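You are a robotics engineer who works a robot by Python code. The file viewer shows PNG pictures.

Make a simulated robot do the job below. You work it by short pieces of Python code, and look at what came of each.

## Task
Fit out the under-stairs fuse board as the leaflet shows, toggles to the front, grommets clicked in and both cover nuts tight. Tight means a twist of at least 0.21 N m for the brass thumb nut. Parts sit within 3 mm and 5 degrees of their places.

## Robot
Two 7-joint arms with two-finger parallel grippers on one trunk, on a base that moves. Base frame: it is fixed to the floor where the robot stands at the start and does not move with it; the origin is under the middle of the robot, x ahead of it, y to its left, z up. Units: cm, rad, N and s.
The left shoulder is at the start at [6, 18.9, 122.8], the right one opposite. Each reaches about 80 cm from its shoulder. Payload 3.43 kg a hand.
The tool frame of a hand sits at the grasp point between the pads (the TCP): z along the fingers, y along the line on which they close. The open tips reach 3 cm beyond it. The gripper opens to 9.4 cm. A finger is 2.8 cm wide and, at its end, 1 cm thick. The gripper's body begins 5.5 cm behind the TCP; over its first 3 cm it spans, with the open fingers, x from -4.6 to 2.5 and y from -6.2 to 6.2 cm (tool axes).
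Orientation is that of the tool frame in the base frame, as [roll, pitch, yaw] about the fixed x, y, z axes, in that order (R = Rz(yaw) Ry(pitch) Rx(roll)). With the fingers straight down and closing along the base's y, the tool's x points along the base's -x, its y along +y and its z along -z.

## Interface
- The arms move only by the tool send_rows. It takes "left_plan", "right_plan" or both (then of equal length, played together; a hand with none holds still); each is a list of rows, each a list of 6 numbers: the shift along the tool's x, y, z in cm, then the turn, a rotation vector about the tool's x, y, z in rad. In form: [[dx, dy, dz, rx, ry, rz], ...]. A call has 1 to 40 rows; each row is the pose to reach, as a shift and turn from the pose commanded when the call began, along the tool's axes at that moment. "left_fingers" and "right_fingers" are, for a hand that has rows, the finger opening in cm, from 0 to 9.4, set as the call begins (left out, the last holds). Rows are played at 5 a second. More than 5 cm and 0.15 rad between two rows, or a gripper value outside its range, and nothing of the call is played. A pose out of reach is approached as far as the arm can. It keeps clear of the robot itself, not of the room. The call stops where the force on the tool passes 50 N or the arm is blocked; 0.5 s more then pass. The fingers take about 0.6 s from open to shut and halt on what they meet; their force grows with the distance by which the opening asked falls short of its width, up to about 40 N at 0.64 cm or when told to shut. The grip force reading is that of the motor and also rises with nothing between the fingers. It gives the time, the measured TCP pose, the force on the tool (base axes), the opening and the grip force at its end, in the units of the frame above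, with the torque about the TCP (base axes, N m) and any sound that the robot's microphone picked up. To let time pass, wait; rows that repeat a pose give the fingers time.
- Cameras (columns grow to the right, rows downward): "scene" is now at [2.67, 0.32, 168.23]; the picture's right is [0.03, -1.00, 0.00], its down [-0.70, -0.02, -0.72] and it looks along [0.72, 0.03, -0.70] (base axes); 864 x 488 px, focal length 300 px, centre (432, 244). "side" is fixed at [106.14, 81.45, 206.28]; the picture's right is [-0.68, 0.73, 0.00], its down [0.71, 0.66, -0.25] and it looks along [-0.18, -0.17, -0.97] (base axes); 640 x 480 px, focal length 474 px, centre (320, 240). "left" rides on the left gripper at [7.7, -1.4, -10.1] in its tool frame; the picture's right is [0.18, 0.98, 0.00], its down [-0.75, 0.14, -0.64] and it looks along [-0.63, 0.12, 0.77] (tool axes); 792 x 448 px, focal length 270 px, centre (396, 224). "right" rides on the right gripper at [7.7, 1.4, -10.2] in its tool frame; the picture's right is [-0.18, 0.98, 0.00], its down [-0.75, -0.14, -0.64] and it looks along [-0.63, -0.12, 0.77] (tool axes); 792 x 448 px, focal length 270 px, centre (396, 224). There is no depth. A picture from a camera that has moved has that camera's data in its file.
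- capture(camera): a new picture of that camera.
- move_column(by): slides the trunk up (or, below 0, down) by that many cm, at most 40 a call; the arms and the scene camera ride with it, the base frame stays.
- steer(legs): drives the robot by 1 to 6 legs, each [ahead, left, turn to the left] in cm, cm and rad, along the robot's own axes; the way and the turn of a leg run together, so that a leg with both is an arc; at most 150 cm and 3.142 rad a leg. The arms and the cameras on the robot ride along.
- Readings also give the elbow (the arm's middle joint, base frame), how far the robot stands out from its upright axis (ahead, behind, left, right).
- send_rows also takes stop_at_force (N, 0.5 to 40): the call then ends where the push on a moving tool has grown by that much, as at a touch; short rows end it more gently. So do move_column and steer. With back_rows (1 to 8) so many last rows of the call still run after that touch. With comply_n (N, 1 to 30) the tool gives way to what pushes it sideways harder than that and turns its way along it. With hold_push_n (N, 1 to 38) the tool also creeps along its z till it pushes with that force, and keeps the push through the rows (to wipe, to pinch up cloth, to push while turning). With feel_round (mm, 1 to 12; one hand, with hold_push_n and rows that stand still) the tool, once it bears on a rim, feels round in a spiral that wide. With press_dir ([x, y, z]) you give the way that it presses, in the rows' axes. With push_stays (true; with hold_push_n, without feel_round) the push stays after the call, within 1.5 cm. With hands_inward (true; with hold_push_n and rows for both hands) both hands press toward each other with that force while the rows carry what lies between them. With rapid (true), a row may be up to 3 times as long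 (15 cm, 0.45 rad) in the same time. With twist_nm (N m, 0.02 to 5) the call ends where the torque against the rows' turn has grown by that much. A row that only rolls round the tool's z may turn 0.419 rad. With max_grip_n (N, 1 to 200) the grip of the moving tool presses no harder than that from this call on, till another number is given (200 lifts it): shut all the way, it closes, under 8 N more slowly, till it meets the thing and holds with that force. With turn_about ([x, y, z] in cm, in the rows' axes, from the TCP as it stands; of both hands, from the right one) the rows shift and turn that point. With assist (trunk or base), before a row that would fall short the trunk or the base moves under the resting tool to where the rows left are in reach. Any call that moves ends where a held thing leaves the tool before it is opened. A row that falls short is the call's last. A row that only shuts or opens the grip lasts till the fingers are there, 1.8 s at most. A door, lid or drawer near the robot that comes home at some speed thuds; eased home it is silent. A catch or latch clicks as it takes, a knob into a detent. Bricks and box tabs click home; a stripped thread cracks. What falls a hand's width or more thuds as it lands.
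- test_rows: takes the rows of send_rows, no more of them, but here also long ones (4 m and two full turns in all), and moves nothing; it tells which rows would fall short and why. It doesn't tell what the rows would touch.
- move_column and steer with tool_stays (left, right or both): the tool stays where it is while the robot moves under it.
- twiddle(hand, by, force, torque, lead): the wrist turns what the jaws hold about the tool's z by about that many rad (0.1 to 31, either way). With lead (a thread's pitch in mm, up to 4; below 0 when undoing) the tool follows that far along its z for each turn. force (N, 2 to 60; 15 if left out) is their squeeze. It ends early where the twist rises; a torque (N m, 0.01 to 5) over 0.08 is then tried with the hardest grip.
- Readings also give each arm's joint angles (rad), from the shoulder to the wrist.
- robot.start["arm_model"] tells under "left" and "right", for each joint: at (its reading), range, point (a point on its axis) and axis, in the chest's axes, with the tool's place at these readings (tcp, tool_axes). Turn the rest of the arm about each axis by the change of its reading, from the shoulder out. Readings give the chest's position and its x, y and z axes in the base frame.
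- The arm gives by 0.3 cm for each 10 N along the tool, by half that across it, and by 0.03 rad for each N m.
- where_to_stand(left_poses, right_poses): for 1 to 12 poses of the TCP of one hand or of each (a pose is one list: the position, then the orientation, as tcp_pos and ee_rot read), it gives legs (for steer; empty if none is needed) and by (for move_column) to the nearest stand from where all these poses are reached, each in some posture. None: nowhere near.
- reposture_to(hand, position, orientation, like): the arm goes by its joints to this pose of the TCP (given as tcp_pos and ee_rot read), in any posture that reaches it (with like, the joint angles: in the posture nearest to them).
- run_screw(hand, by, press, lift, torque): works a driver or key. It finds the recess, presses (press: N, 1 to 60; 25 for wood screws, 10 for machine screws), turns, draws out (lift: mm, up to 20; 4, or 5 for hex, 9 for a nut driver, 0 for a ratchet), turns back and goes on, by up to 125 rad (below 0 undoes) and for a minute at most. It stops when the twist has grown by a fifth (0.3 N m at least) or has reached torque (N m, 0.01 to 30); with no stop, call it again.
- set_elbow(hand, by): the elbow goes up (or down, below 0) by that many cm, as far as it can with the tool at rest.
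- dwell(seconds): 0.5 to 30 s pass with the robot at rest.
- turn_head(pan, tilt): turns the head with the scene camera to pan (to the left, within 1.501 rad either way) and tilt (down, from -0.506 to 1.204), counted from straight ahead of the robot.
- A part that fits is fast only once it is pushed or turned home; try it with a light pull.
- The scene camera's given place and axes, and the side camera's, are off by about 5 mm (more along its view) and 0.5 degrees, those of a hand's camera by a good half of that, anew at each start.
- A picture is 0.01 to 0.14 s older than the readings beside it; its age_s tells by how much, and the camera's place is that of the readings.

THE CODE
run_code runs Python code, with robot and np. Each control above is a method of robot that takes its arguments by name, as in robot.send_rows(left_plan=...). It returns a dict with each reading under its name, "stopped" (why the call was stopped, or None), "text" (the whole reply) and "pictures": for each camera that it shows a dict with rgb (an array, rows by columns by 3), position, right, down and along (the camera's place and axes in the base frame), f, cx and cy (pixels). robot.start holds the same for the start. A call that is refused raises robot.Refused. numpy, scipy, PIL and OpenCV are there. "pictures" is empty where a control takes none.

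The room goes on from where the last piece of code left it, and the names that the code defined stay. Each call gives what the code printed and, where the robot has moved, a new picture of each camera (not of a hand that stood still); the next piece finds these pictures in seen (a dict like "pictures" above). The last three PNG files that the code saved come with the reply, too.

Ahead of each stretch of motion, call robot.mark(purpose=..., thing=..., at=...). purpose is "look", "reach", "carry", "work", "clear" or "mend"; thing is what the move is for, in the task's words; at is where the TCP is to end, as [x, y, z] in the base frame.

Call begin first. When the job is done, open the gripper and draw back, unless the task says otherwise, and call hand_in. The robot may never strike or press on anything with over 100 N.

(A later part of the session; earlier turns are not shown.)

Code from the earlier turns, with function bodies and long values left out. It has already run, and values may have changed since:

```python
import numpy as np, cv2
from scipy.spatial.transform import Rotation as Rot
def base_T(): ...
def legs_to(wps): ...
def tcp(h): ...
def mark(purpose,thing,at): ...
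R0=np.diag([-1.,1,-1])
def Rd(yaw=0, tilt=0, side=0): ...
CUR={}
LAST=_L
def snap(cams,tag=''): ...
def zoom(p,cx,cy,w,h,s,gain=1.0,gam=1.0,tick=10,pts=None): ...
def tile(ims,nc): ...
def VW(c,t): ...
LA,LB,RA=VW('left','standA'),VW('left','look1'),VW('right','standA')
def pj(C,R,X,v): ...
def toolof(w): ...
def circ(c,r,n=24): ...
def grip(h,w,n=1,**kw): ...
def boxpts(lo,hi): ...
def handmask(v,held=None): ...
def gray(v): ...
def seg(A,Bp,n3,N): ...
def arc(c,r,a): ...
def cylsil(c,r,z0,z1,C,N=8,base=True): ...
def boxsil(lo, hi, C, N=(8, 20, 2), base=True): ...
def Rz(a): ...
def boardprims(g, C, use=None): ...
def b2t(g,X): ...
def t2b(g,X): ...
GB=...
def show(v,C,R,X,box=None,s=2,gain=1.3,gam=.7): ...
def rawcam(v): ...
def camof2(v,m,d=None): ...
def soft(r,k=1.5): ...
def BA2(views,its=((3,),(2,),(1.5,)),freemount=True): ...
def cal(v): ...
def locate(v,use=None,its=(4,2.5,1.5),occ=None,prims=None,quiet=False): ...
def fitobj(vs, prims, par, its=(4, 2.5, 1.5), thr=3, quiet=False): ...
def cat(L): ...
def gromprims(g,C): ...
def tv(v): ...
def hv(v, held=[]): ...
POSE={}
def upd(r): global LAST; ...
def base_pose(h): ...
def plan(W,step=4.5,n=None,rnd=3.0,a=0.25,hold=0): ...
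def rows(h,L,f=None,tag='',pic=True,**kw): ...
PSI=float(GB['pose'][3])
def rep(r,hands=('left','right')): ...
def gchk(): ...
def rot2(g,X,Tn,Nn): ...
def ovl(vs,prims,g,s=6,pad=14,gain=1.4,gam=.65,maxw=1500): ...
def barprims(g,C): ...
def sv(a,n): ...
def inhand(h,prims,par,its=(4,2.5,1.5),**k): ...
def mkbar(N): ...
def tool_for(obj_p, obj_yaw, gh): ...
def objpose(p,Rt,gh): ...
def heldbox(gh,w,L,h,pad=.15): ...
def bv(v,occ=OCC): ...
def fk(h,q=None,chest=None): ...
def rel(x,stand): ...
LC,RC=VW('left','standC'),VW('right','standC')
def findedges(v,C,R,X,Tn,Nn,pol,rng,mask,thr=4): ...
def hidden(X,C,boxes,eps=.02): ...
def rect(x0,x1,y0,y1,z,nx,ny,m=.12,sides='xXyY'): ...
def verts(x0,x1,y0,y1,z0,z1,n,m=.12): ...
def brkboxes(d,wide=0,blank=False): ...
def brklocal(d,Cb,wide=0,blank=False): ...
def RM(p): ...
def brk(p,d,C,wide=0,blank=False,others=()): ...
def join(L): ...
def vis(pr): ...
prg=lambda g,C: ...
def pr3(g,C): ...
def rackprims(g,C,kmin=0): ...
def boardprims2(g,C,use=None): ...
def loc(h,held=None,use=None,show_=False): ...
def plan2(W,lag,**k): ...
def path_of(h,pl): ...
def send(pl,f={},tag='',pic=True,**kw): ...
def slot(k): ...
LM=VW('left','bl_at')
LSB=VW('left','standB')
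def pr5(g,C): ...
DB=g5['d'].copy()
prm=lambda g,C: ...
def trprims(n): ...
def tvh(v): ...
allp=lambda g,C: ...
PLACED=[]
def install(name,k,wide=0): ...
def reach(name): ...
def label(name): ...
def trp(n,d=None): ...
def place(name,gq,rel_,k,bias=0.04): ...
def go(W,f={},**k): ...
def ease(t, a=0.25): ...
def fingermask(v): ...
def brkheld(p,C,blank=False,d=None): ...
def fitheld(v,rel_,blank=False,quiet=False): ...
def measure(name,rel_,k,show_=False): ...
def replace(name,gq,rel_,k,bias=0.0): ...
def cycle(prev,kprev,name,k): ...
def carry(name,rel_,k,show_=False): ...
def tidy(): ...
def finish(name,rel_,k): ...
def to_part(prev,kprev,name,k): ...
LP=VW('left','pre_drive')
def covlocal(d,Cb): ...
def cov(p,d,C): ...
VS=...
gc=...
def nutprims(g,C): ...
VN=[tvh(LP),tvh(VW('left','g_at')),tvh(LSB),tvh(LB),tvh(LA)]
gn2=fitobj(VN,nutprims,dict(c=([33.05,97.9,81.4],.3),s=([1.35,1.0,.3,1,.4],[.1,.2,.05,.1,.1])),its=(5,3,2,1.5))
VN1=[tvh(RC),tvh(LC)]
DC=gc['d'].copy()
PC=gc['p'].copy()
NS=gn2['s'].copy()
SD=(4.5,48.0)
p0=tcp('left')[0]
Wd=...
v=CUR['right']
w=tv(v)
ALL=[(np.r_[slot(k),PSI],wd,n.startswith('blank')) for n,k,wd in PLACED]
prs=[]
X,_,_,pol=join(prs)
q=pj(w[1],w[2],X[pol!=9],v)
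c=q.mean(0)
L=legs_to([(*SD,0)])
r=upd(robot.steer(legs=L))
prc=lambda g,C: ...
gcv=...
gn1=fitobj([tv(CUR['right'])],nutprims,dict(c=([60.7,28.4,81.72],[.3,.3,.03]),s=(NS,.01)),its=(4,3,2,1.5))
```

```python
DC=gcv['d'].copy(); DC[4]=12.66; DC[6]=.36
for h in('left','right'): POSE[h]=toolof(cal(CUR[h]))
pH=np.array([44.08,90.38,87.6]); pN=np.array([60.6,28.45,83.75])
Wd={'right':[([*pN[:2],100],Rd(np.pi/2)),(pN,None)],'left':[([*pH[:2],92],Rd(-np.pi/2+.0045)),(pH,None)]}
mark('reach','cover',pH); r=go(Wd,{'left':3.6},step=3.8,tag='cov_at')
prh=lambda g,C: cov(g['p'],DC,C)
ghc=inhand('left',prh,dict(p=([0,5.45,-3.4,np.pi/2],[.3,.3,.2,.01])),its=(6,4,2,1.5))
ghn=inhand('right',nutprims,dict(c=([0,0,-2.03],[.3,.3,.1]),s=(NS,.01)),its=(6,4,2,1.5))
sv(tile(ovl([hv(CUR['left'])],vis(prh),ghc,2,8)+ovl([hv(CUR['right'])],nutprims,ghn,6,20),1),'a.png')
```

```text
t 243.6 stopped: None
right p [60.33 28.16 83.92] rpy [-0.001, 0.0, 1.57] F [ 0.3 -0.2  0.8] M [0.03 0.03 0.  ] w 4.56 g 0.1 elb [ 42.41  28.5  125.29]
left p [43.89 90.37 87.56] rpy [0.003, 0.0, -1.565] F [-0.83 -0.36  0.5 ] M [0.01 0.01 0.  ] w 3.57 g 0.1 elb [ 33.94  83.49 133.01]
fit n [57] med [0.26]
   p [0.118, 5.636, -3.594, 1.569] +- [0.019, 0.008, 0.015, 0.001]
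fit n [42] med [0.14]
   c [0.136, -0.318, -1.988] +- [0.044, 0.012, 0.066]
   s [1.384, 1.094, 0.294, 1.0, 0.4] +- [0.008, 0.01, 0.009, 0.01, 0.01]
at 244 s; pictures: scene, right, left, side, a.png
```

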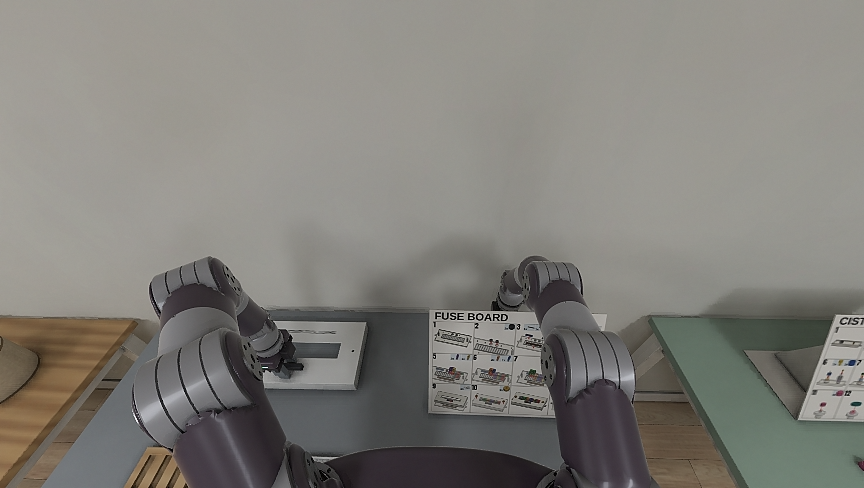

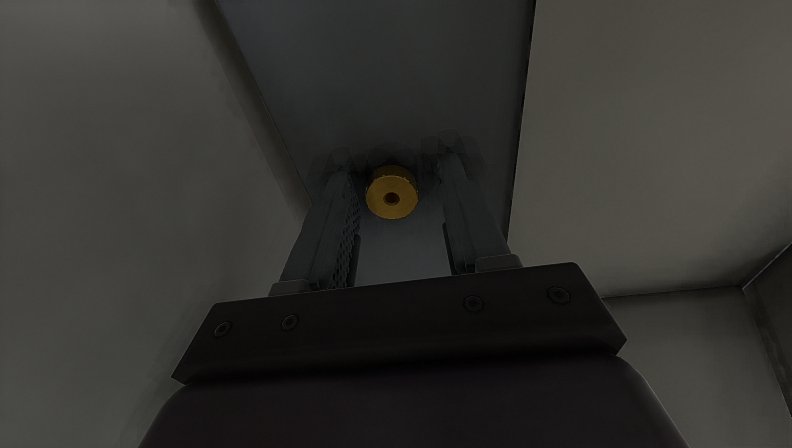

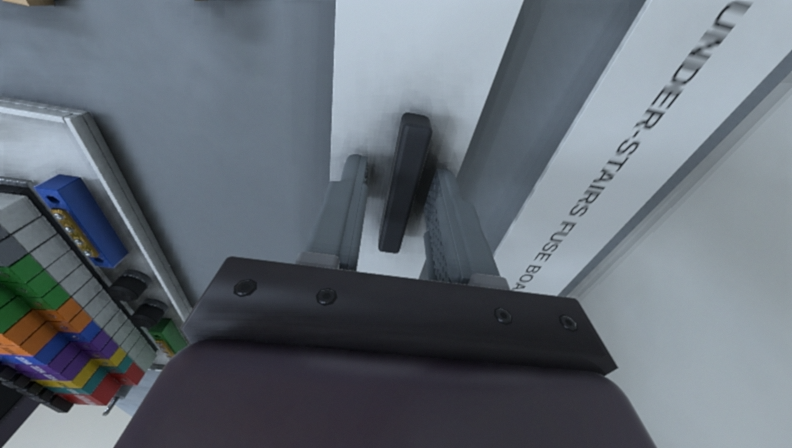

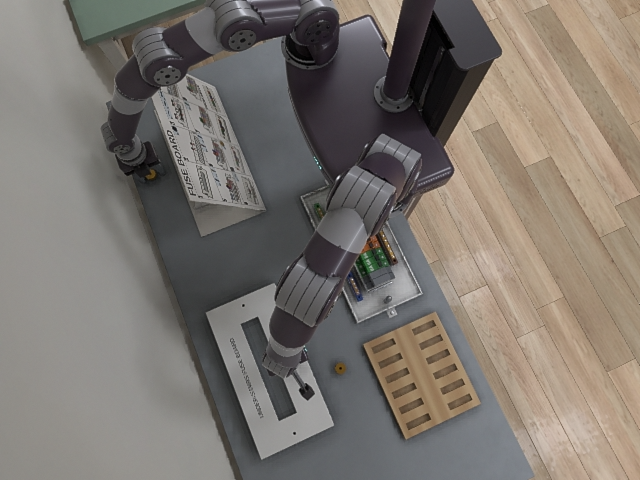

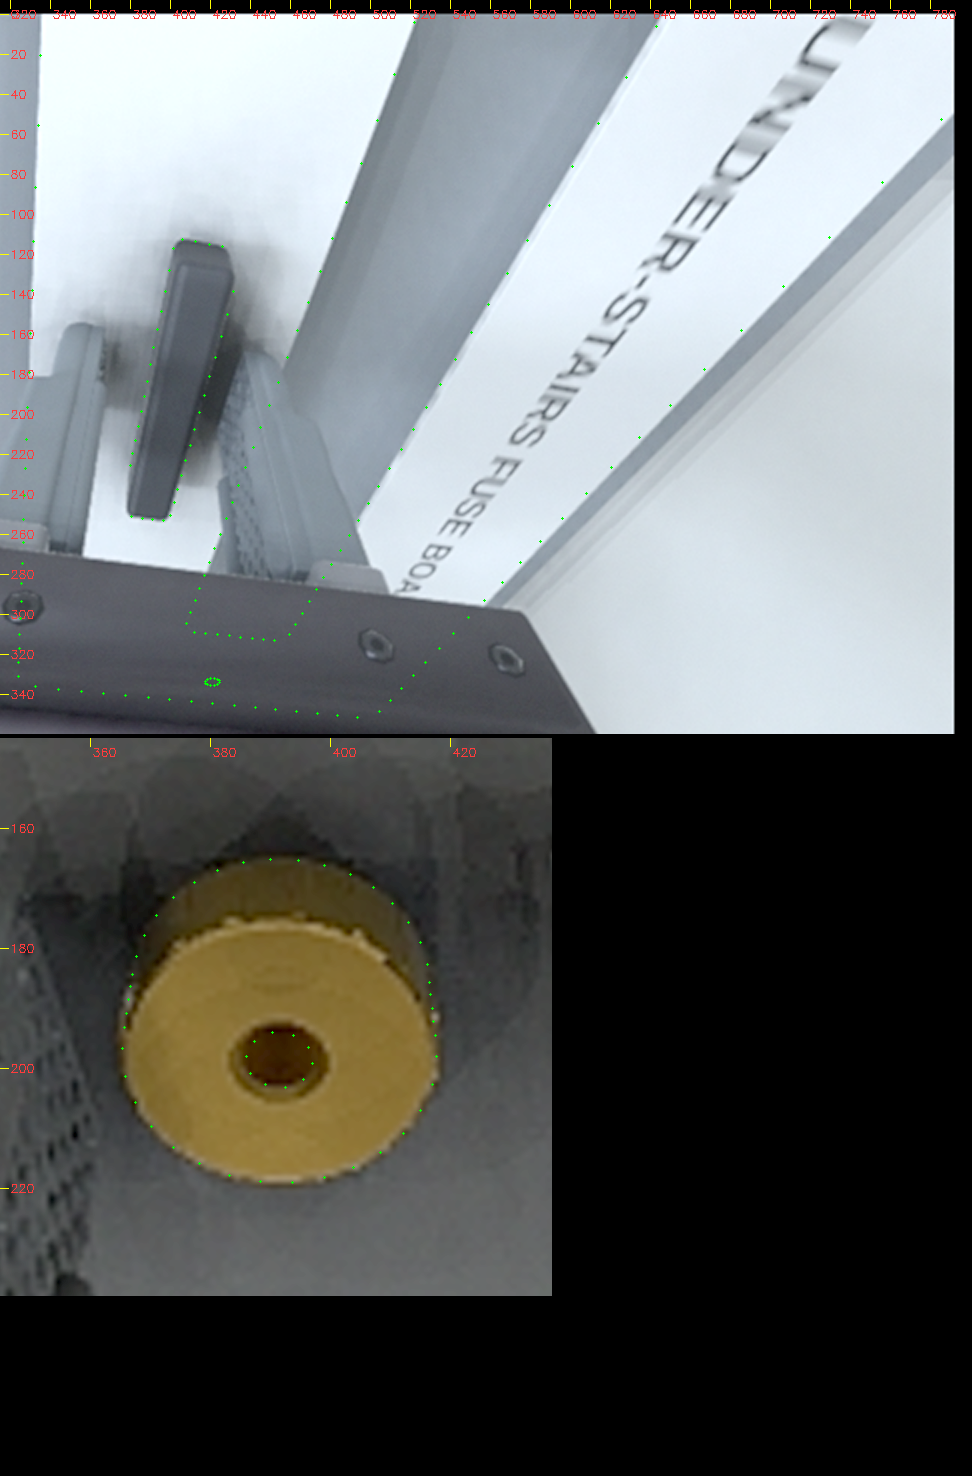

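```python
rl=[float(x) for x in R0@np.array([.05,.16,-.1])]+[0.,0.,0.]; rr=[float(x) for x in R0@np.array([.12,-.26,-.05])]+[0.,0.,0.]
r=send({'left_plan':[rl,rl],'right_plan':[rr,rr]},{'left':0,'right':0},tag='cov_held')
ghn=inhand('right',nutprims,dict(c=([0,0,-1.95],[.3,.05,.1]),s=(NS,.01)),its=(4,2,1.5))
# one shape for the cover from the two close views
VS=[tv(VW('left','standD')),hv(VW('left','cov_at')),hv(CUR['left'])]; VS[2]=(VS[2][0],VS[2][1]+1e-7,*VS[2][2:])
def covlocal(d,Cb):
    a,b,h,wx,wy,hy,hr,hx0,hx1,hl,hh=d
    boxes=[([-b,-a,-h],[b,a,0]),([hx0,-hl,-.5],[hx1,hl,hh])]
    L=rect(-b,b,-a,a,0,16,30,.3)+[arc([0,s*hy,0],hr,np.arange(12)*np.pi/6) for s in(-1,1)]+verts(-b,b,-a,a,-h,0,4,.3)+rect(-b,b,-a,a,-h,8,16,.3)
    A=cat([(x,0) for x in L]); Hh=(*boxsil([hx0,-hl,0],[hx1,hl,hh],Cb,(5,14)),); Hh=(*Hh,np.ones(len(Hh[0]),int))
    X,Tn,Nn,pol=join([A,Hh]); pol=np.where(hidden(X,Cb,boxes),9,pol); Wn=[]
    for s in(-1,1):   # window: top edge on the near side, the plate's lower edge on the far side
        z=0 if s*Cb[0]>wx else -.22; Wn.append((seg([s*wx,-wy+.2,z],[s*wx,wy-.2,z],[s,0,0],30),0))
        z=0 if s*Cb[1]>wy else -.22; Wn.append((seg([-wx+.2,s*wy,z],[wx-.2,s*wy,z],[0,s,0],8),0))
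    Wn=cat(Wn); Wn=(*Wn[:3],np.where(hidden(Wn[0],Cb,boxes[1:]),9,Wn[3]))
    return join([(X,Tn,Nn,pol),Wn])
def prj(g,C):
    i=[k for k,x in enumerate(VS) if np.array_equal(x[1],C)][0]; return cov(g['p%d'%i],g['d'],C)
gj=fitobj(VS,prj,dict(p0=(gcv['p'],[.2,.2,.05,.01]),p1=([.1,5.64,-3.4,np.pi/2],[.3,.3,.1,.01]),p2=([.05,5.45,-3.3,np.pi/2],[.3,.3,.1,.01]),d=(DC,[.02,.02,.02,.05,.05,.01,.03,.1,.1,.15,.15])),its=(3,2,1.5,1.5))
```

```text
t 244.1 stopped: None
left p [43.98 90.42 87.64] rpy [0.001, -0.002, -1.565] F [-0.14 -0.93 -0.5 ] M [-0.7  -0.1  -0.02] w 1.33 g 39.9 elb [ 34.08  83.56 132.93]
right p [60.75 28.25 83.78] rpy [0.001, 0.002, 1.57] F [-0.65 -1.26  2.3 ] M [-0.06  0.07  0.02] w 2.67 g 39.4 elb [ 42.32  28.94 124.86]
fit n [23] med [0.09]
   c [0.063, 0.003, -1.924] +- [0.044, 0.015, 0.068]
   s [1.384, 1.093, 0.294, 1.0, 0.4] +- [0.008, 0.01, 0.009, 0.01, 0.01]
fit n [120, 75, 63] med [0.09, 0.05, 0.07]
   p0 [49.546, 90.344, 84.184, 0.005] +- [0.009, 0.028, 0.031, 0.001]
   p1 [0.116, 5.661, -3.453, 1.571] +- [0.034, 0.012, 0.021, 0.001]
   p2 [0.064, 5.483, -3.429, 1.57] +- [0.034, 0.012, 0.021, 0.001]
   d [18.974, 9.512, 4.181, 2.389, 12.689, 16.785, 0.33, -6.155, -4.822, 3.919, 1.841] +- [0.02, 0.013, 0.02, 0.005, 0.032, 0.01, 0.02, 0.011, 0.013, 0.028, 0.057]
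at 244 s; pictures: scene, right, left, side
```

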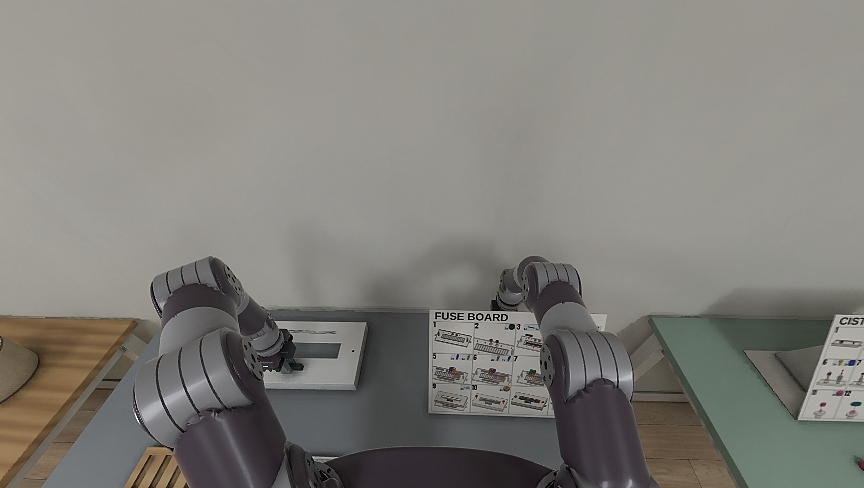

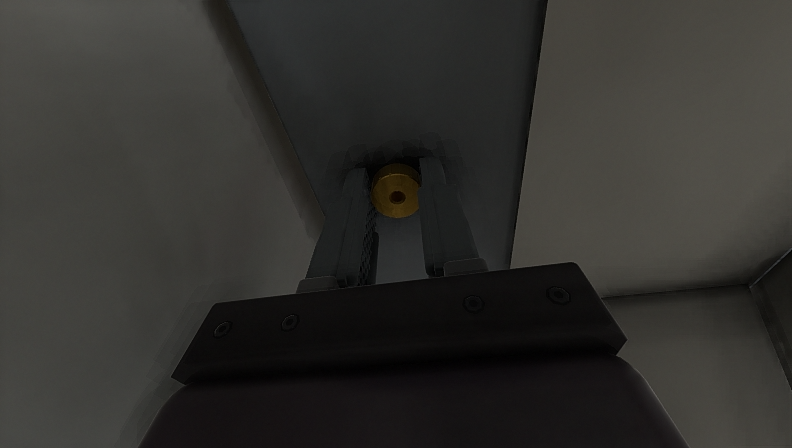

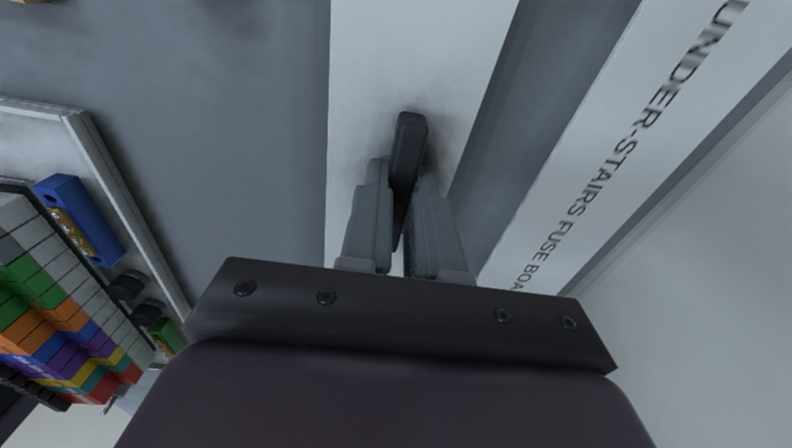

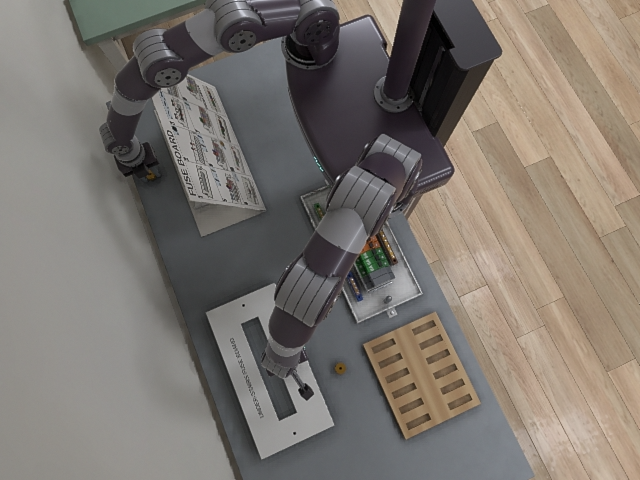

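```python
import inspect
print(gj, ghn, DC)
print(tcp('left'),tcp('right'),base_T())
```

```text
{'p0': array([49.55, 90.34, 84.18,  0.01]), 'p1': array([ 0.12,  5.66, -3.45,  1.57]), 'p2': array([ 0.06,  5.48, -3.43,  1.57]), 'd': array([18.97,  9.51,  4.18,  2.39, 12.69, 16.78,  0.33, -6.16, -4.82,  3.92,  1.84])} {'c': array([ 0.06,  0.  , -1.92]), 's': array([1.38, 1.09, 0.29, 1.  , 0.4 ])} [18.97  9.53  4.18  2.35 12.66 16.79  0.36 -6.12 -4.78  3.86  2.04]
(array([43.98, 90.42, 87.64]), array([[-0.01,  1.  ,  0.  ],
       [ 1.  ,  0.01, -0.  ],
       [-0.  ,  0.  , -1.  ]])) (array([60.75, 28.25, 83.78]), array([[-0., -1., -0.],
       [-1.,  0., -0.],
       [ 0.,  0., -1.]])) [ 5.37 48.4   0.  ]
at 244 s; pictures: none, as the robot has not moved
```

```python
DC=gj['d'].copy()
snap(['left','right','scene','side'],'pre')
print(CUR.keys())
sv(CUR['scene']['rgb'],'a.png'); sv(CUR['side']['rgb'],'b.png'); sv(tile([CUR['left']['rgb'],CUR['right']['rgb']],1),'c.png')
```

```text
dict_keys(['scene', 'right', 'left', 'side'])
at 244 s; pictures: a.png, b.png, c.png
```

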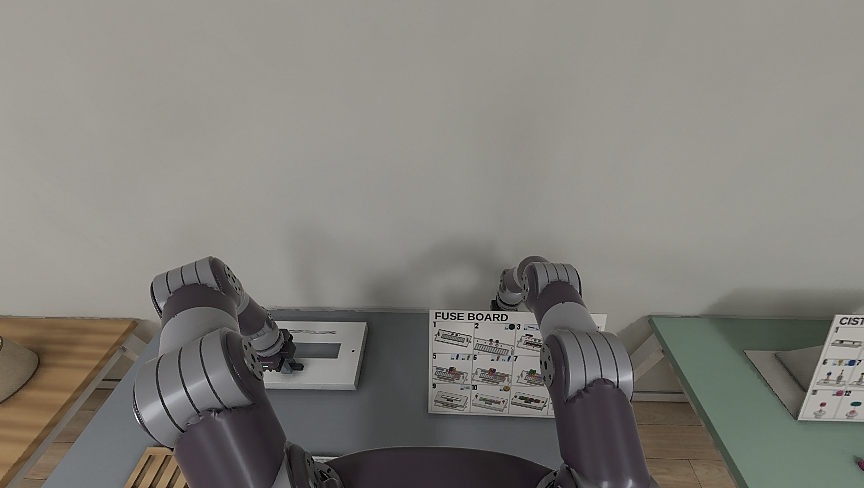

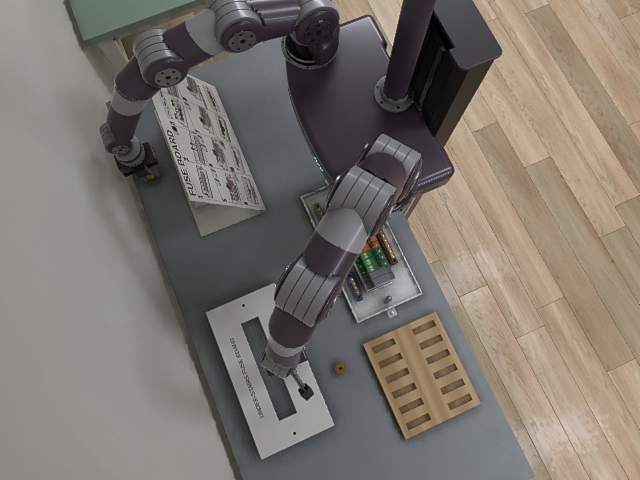

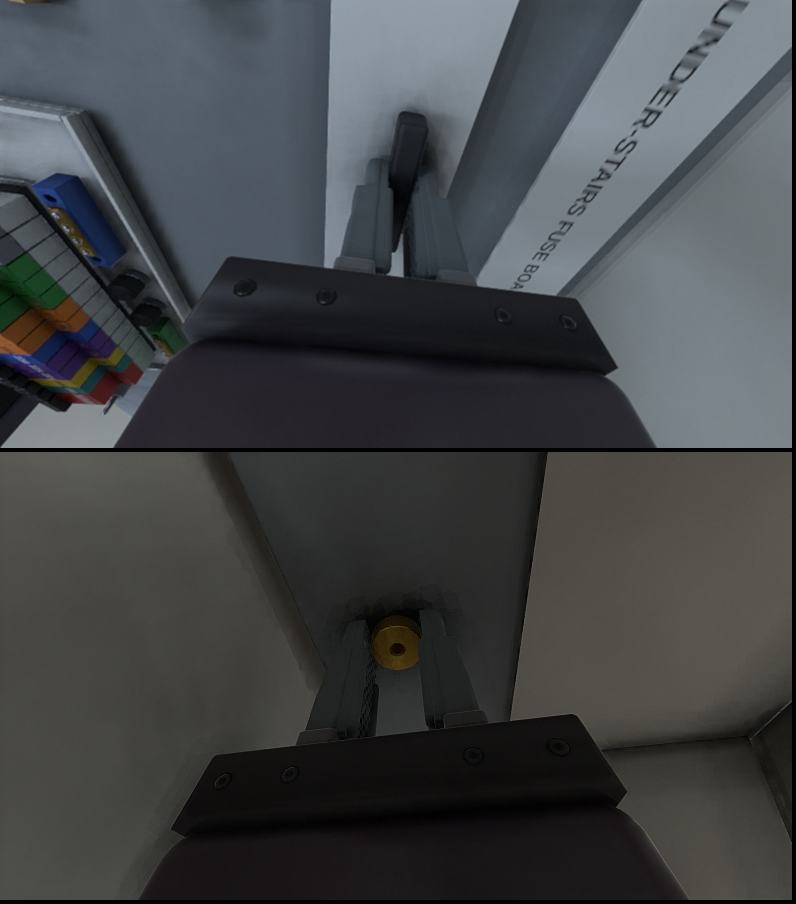

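```python
pl_,Rl=tcp('left'); pr_,Rr=tcp('right')
W={'left':[(pl_+[0,0,11.5],None)],'right':[([pr_[0],pr_[1],106],None),([57.5,pr_[1],113.5],None)]}
print(robot.test_rows(**plan(W,step=4))['text'])
mark('carry','cover and brass thumb nut',pl_+[0,0,11.5])
r=go(W,step=4,tag='lift')
g1=inhand('left',lambda g,C:cov(g['p'],DC,C),{'p':(np.r_[gj['p2'],0,0],[.2,.2,.3,.02,.05,.05])},its=(8,4,2.5,1.5))
sv(ovl([hv(CUR['left'])],vis(lambda g,C:cov(g['p'],DC,C)),g1,s=2)[0],'a.png')
```

```text
every row is in reach
t 246.9 stopped: None
left p [44.32 90.36 98.93] rpy [-0.005, -0.004, -1.565] F [-0.99  0.77 -5.  ] M [0.  0.2 0. ] w 1.34 g 39.5 elb [ 31.27  81.21 141.55]
right p [ 57.61  28.22 113.37] rpy [0.001, 0.002, 1.57] F [-0.08  0.18 -0.5 ] M [-0.02 -0.01 -0.02] w 2.67 g 39.5 elb [ 33.15  28.91 146.6 ]
fit n [63] med [0.05]
   p [0.077, 5.483, -3.442, 1.57, -0.0, -0.002] +- [0.019, 0.008, 0.015, 0.002, 0.002, 0.002]
at 247 s; pictures: scene, right, left, side, a.png
```

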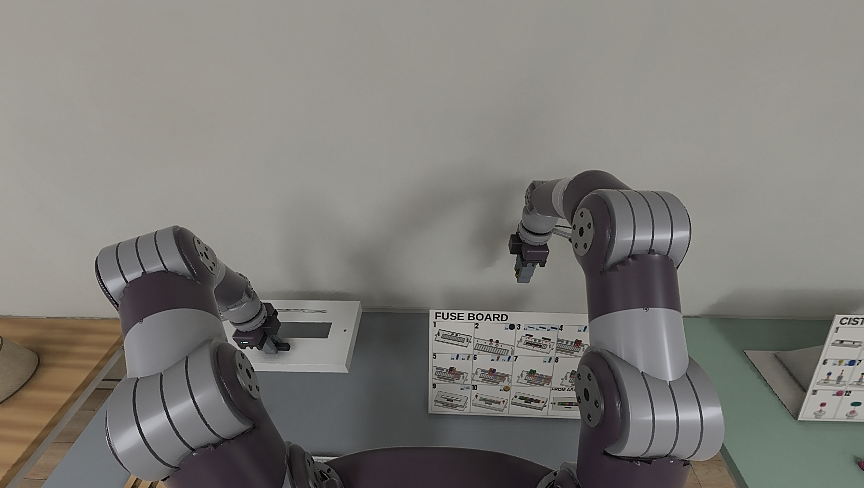

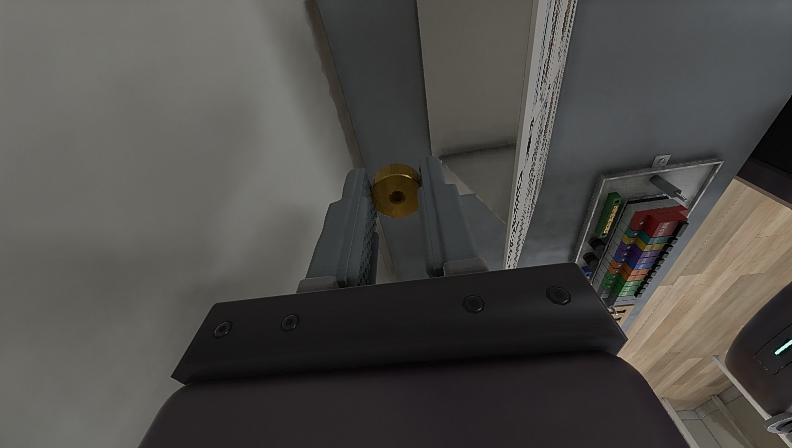

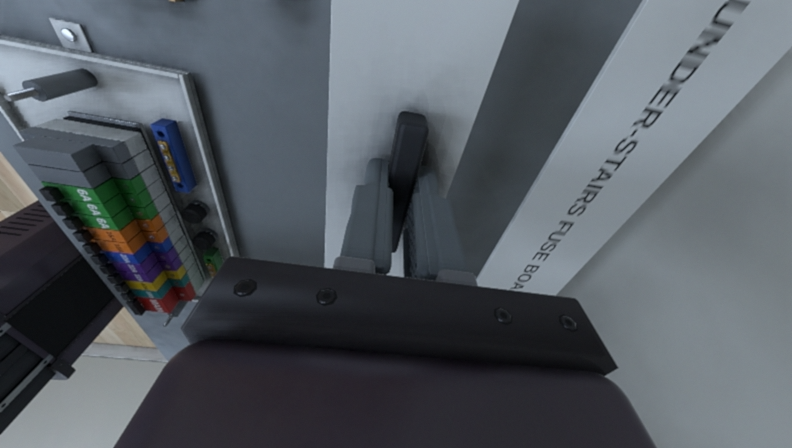

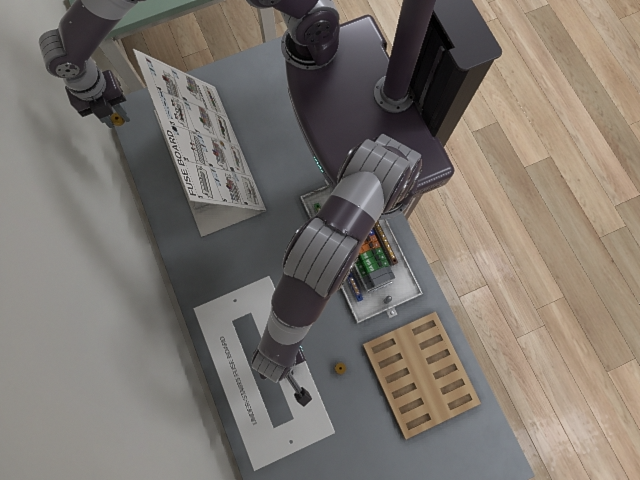

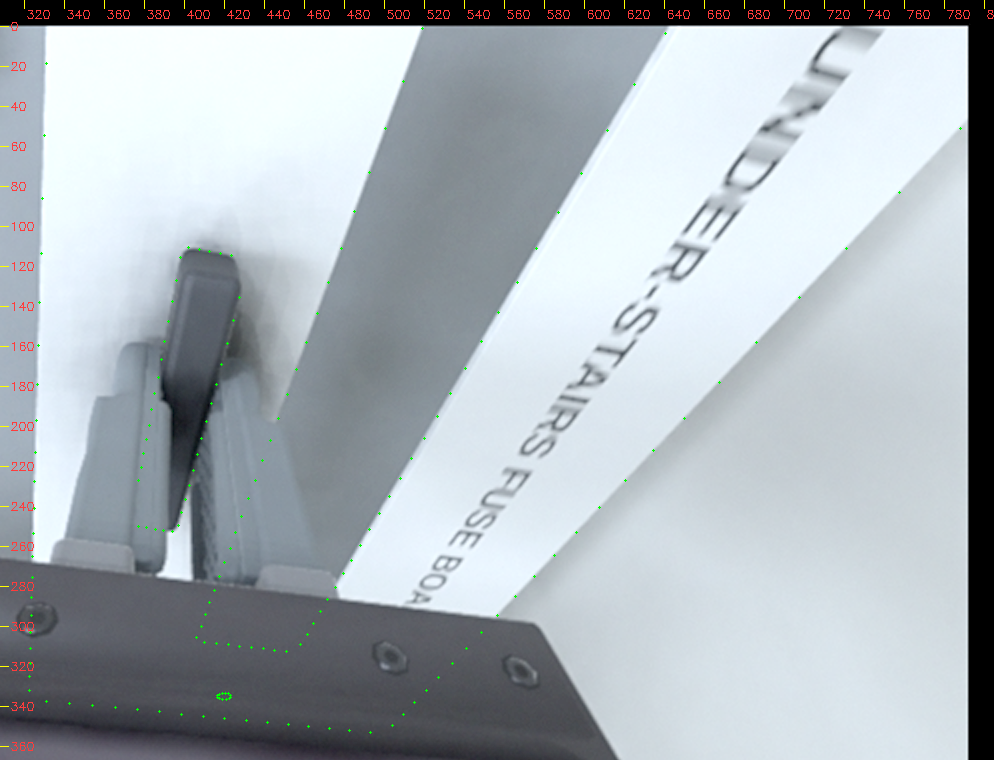

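```python
gc=g1
stand=(-27.5,70,0)
bt=base_T(); L=legs_to([stand]); print(L)
pe=tcp('left')[0]+[stand[0]-bt[0],stand[1]-bt[1],0]
mark('carry','cover and brass thumb nut',pe)
r=upd(robot.steer(legs=L)); rep(r); print(base_T())
snap(['left','right','scene','side'],'back')
```

```text
[[-32.841657763295444, 21.642121247684464, -0.0027963267948966086]]
t 249.8 stopped: None
left p [ 12.02 112.1   99.01] rpy [0.006, 0.0, -1.578] F [ 0.32  0.03 -3.5 ] M [0.01 0.18 0.  ] w 1.34 g 39.8 elb [ -1.24 103.02 141.58]
right p [ 24.5   49.8  113.37] rpy [0.001, 0.003, 1.557] F [ 1.01  0.44 -0.6 ] M [ 0.03 -0.03  0.02] w 2.67 g 40.5 elb [ -0.01  50.36 146.52]
[-27.64  70.79  -0.01]
at 250 s; pictures: scene, right, left, side
```

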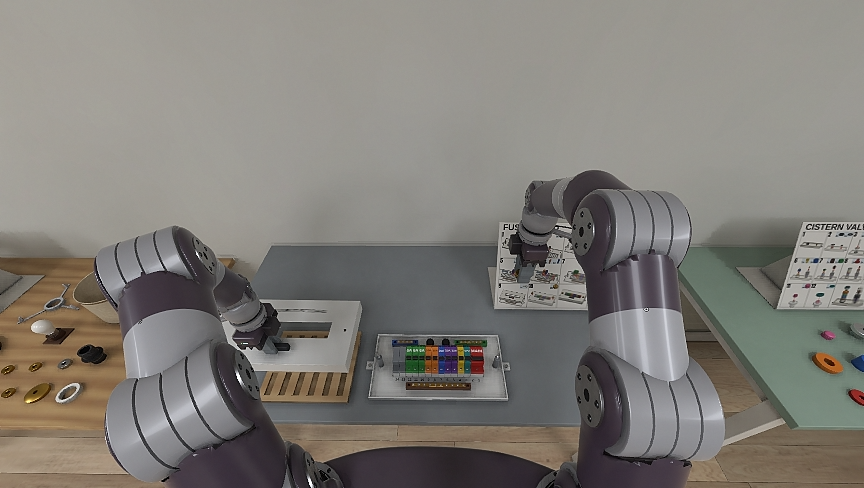

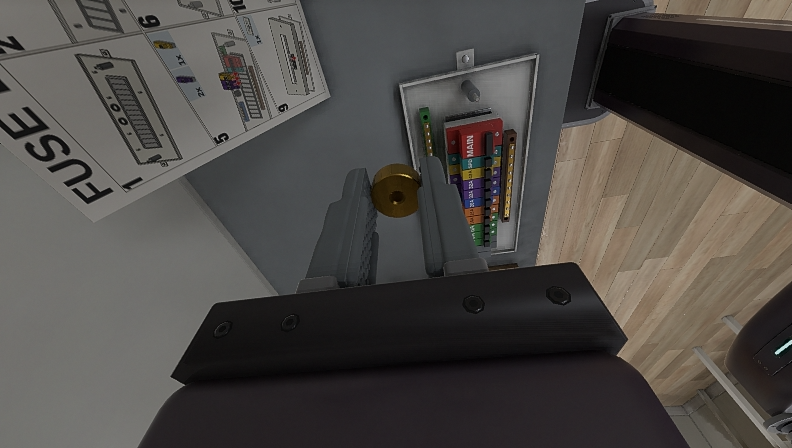

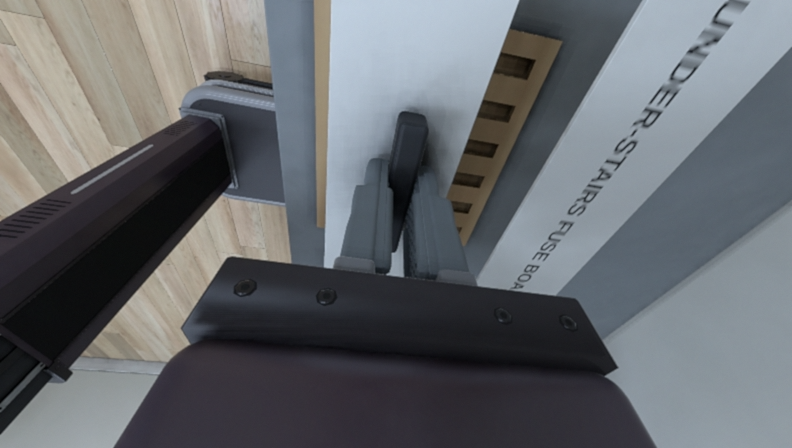

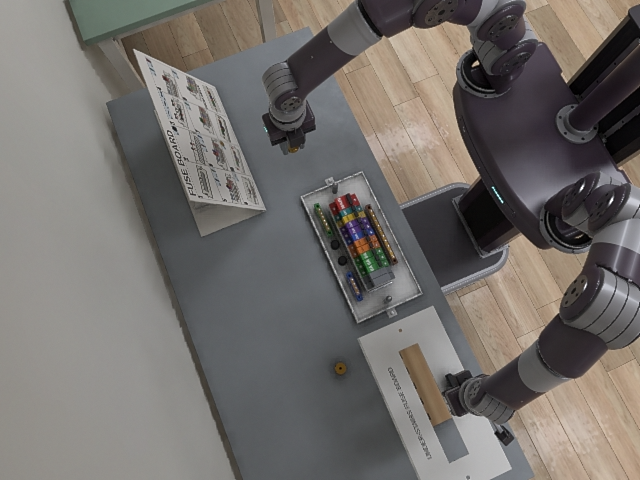

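```python
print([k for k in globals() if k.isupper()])
print(GB)
hbN=[(np.array([-1.6,-1.6,1.7]),np.array([1.6,1.6,3.9]))]
print(tcp('right'))
loc('right',held=hbN,use='bars',show_=True); POSE.clear()
sv(zoom(CUR['scene'],438,367,160,80,8),'b.png')
print(robot.start['arm_model']['right'])
print(LAST['left_joints'] if 'left_joints' in LAST else [k for k in LAST])
```

```text
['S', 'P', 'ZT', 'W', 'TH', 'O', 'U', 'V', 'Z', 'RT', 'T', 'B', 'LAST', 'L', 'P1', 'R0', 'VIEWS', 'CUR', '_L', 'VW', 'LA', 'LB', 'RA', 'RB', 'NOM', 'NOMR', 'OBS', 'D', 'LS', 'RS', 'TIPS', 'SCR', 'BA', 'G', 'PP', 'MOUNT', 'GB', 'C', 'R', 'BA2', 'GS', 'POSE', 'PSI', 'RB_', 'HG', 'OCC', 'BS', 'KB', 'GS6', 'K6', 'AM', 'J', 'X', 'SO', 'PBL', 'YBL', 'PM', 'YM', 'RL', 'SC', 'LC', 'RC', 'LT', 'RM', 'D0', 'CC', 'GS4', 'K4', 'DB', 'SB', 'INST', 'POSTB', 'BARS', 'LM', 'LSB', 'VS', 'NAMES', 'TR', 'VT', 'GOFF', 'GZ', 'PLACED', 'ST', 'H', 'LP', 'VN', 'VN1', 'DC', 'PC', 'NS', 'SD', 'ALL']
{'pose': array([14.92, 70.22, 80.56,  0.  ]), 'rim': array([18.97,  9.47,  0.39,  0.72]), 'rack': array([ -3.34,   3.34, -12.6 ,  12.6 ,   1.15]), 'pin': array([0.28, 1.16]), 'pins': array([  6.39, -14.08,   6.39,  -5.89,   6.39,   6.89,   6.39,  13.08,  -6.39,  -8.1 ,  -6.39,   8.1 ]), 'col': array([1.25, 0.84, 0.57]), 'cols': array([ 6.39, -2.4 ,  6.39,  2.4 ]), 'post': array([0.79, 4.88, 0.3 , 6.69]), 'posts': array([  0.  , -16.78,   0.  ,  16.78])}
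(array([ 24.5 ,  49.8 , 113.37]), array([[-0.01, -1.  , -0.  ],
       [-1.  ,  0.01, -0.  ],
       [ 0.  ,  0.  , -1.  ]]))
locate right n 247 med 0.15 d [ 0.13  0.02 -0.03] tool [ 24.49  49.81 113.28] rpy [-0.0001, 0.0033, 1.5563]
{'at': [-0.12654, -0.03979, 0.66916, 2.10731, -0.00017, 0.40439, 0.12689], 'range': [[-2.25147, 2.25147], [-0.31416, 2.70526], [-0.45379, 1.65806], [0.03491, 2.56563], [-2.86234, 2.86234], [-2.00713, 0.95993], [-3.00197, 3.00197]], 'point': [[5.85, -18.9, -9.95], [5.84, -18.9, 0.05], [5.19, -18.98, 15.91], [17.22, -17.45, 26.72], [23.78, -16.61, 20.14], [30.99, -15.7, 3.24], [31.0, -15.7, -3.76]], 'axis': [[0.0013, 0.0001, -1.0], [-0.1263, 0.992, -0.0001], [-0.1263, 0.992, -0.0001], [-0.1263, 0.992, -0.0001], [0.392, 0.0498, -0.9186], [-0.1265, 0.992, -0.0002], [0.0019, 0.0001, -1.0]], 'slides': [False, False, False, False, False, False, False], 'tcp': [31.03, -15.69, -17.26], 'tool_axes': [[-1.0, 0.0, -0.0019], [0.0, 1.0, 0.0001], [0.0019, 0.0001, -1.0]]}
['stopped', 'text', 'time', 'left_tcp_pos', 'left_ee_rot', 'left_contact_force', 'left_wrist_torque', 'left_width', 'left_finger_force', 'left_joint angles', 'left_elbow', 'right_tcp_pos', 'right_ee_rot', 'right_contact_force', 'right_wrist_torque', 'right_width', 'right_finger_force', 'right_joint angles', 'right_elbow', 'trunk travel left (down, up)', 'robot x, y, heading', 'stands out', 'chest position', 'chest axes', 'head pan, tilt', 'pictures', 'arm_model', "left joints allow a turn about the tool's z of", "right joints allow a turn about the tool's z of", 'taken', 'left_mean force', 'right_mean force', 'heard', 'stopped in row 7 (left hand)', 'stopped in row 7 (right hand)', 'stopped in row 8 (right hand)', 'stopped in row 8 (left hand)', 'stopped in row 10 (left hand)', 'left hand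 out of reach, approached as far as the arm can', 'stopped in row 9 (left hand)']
at 250 s; pictures: a.png, b.png
```

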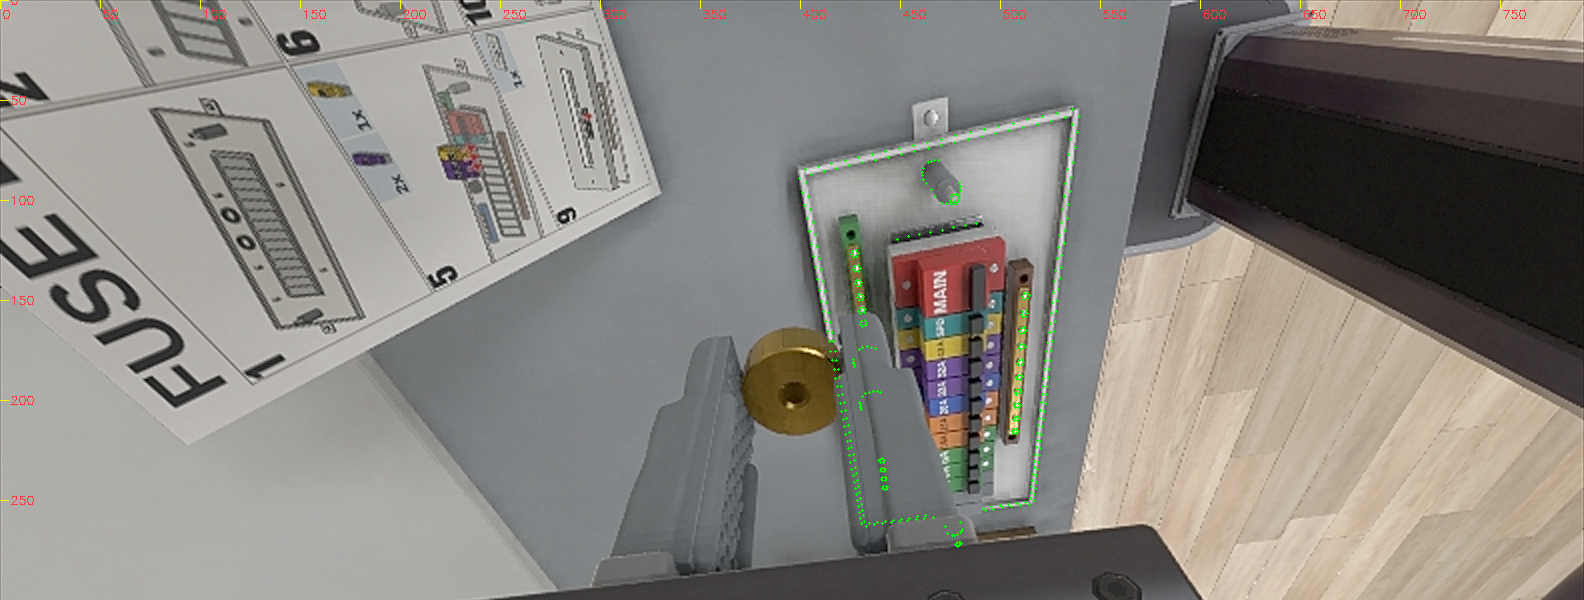

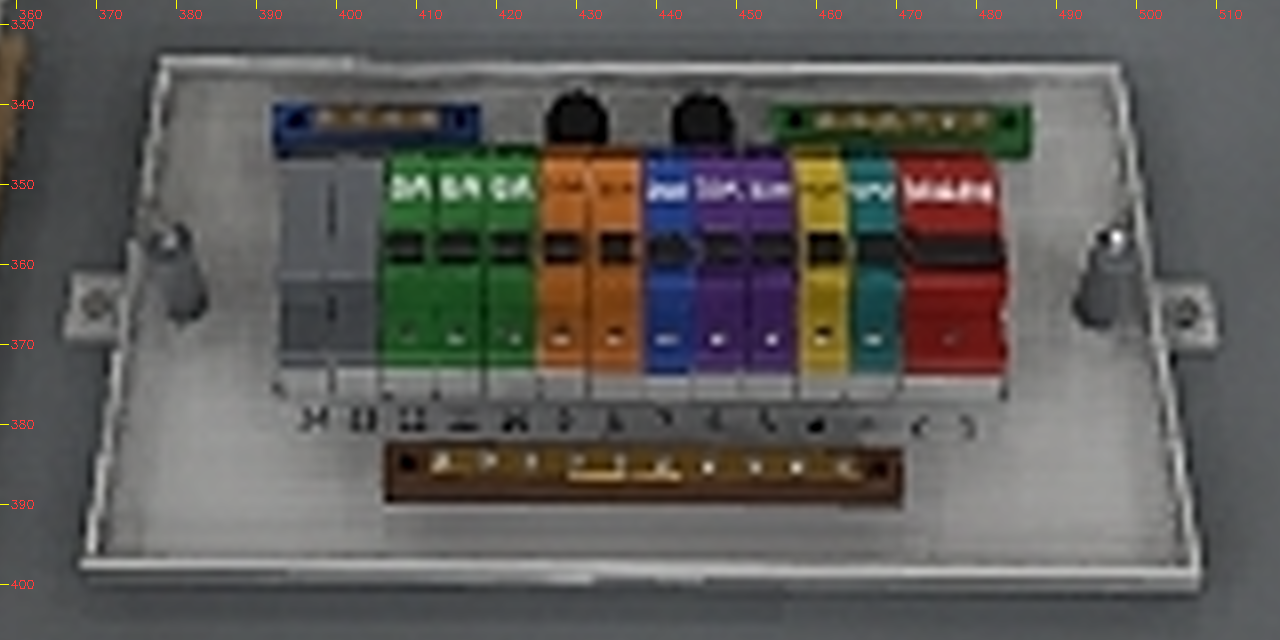

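```python
CB=GB['pose'][:2].copy(); PSI=float(GB['pose'][3]); print(CB,PSI)
STUD={'right':b2t(GB,np.array([[0,-16.78,0]]))[0][:2],'left':b2t(GB,np.array([[0,16.78,0]]))[0][:2]}; print(STUD)
pc,Rc_=tool_for(np.r_[CB,89.2],PSI,gc); print(pc)
Rn=Rd(np.pi/2); pn=np.r_[STUD['right'],0]-Rz(np.pi/2)@np.r_[ghn['c'][:2],0]+[0,0,99.5]
W={'left':[(np.r_[pc[:2],97.6],Rc_),(pc,Rc_)],'right':[(pn,Rn)]}
pl=plan(W,step=4.0,rnd=1.2)
def path(h,pl):
    p0,Ra=base_pose(h); return np.array([p0+Ra@np.array(r[:3]) for r in pl[h+'_plan']])
print(np.c_[path('left',pl),path('right',pl)])
print(robot.test_rows(**pl)['text'])
```

```text
[14.92 70.22] 0.003540060396255189
{'right': array([14.98, 53.44]), 'left': array([14.86, 87.  ])}
[ 9.43 70.27 92.64]
[[ 11.98 111.4   98.99  24.36  49.86 113.16]
 [ 11.85 109.31  98.92  23.94  50.02 112.54]
 [ 11.64 105.86  98.8   23.23  50.28 111.52]
 [ 11.4  101.96  98.67  22.44  50.58 110.36]
 [ 11.15  98.07  98.54  21.65  50.88 109.21]
 [ 10.91  94.17  98.41  20.85  51.17 108.05]
 [ 10.67  90.27  98.27  20.06  51.47 106.9 ]
 [ 10.43  86.37  98.14  19.27  51.77 105.74]
 [ 10.19  82.48  98.01  18.47  52.07 104.59]
 [  9.95  78.58  97.88  17.68  52.37 103.43]
 [  9.71  74.68  97.75  16.89  52.66 102.27]
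 [  9.48  71.03  97.58  16.13  52.95 101.18]
 [  9.43  70.27  95.36  15.53  53.17 100.3 ]
 [  9.43  70.27  93.53  15.16  53.31  99.76]
 [  9.43  70.27  92.76  15.    53.37  99.53]
 [  9.43  70.27  92.64  14.98  53.38  99.5 ]]
every row is in reach
at 250 s; pictures: scene, side
```

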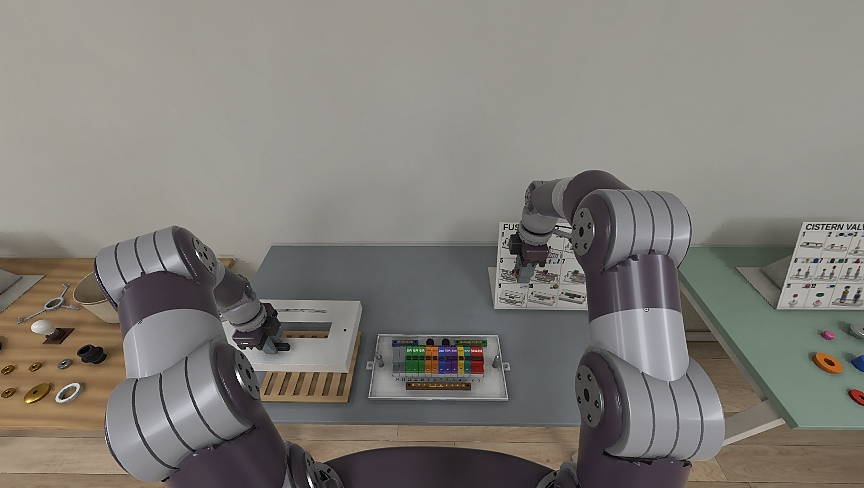

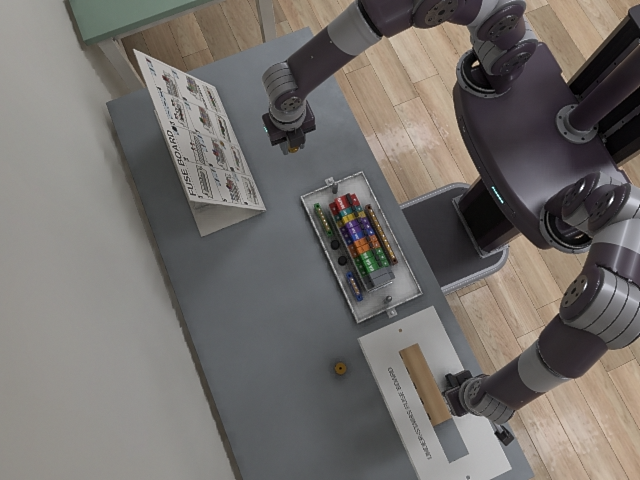

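```python
def rowsfrom(h,P_,R_):
    p0,Ra=base_pose(h); return [list(map(float,np.r_[Ra.T@(np.asarray(x,float)-p0),Rot.from_matrix(Ra.T@R).as_rotvec()])) for x,R in zip(P_,R_)]
from scipy.spatial.transform import Slerp
p0,Ra=base_pose('left'); n=17; t=np.arange(1,n+1)
s1=ease(np.clip(t/14,0,1),0.25); s2=ease(np.clip((t-12)/5,0,1),0.4)
mid=np.r_[pc[:2],97.4]
P_=p0+s1[:,None]*(mid-p0)+s2[:,None]*(pc-mid); R_=Slerp([0,1],Rot.from_matrix([Ra,Rc_]))(np.clip(s1,0,1)).as_matrix()
pl={'left_plan':rowsfrom('left',P_,R_),**plan({'right':[(pn,Rn)]},n=n)}
print(np.c_[path('left',pl),path('right',pl)][9:])
t_=robot.test_rows(**pl)['text']; print(t_); assert t_.startswith('every')
mark('carry','cover',pc)
r=send(pl,tag='covh')
```

```text
[[  9.86  77.17  97.67  18.15  52.19 104.11]
 [  9.65  73.72  97.53  17.4   52.47 103.02]
 [  9.51  71.42  97.44  16.65  52.75 101.94]
 [  9.44  70.43  96.84  15.97  53.01 100.95]
 [  9.43  70.27  95.34  15.45  53.2  100.18]
 [  9.43  70.27  93.79  15.13  53.32  99.72]
 [  9.43  70.27  92.82  15.    53.37  99.53]
 [  9.43  70.27  92.64  14.98  53.38  99.5 ]]
every row is in reach
t 254.2 stopped: None
left p [ 9.5  70.28 92.67] rpy [-0.002, 0.0, -1.567] F [-0.2 -0.3 -4.4] M [0.01 0.18 0.  ] w 1.34 g 39.4 elb [  0.22  76.09 138.22]
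right p [15.18 53.33 99.51] rpy [0.001, 0.003, 1.572] F [ 0.46  0.2  -0.6 ] M [-0.01  0.01  0.02] w 2.67 g 39.6 elb [  0.98  52.76 143.9 ]
at 254 s; pictures: scene, right, left, side
```

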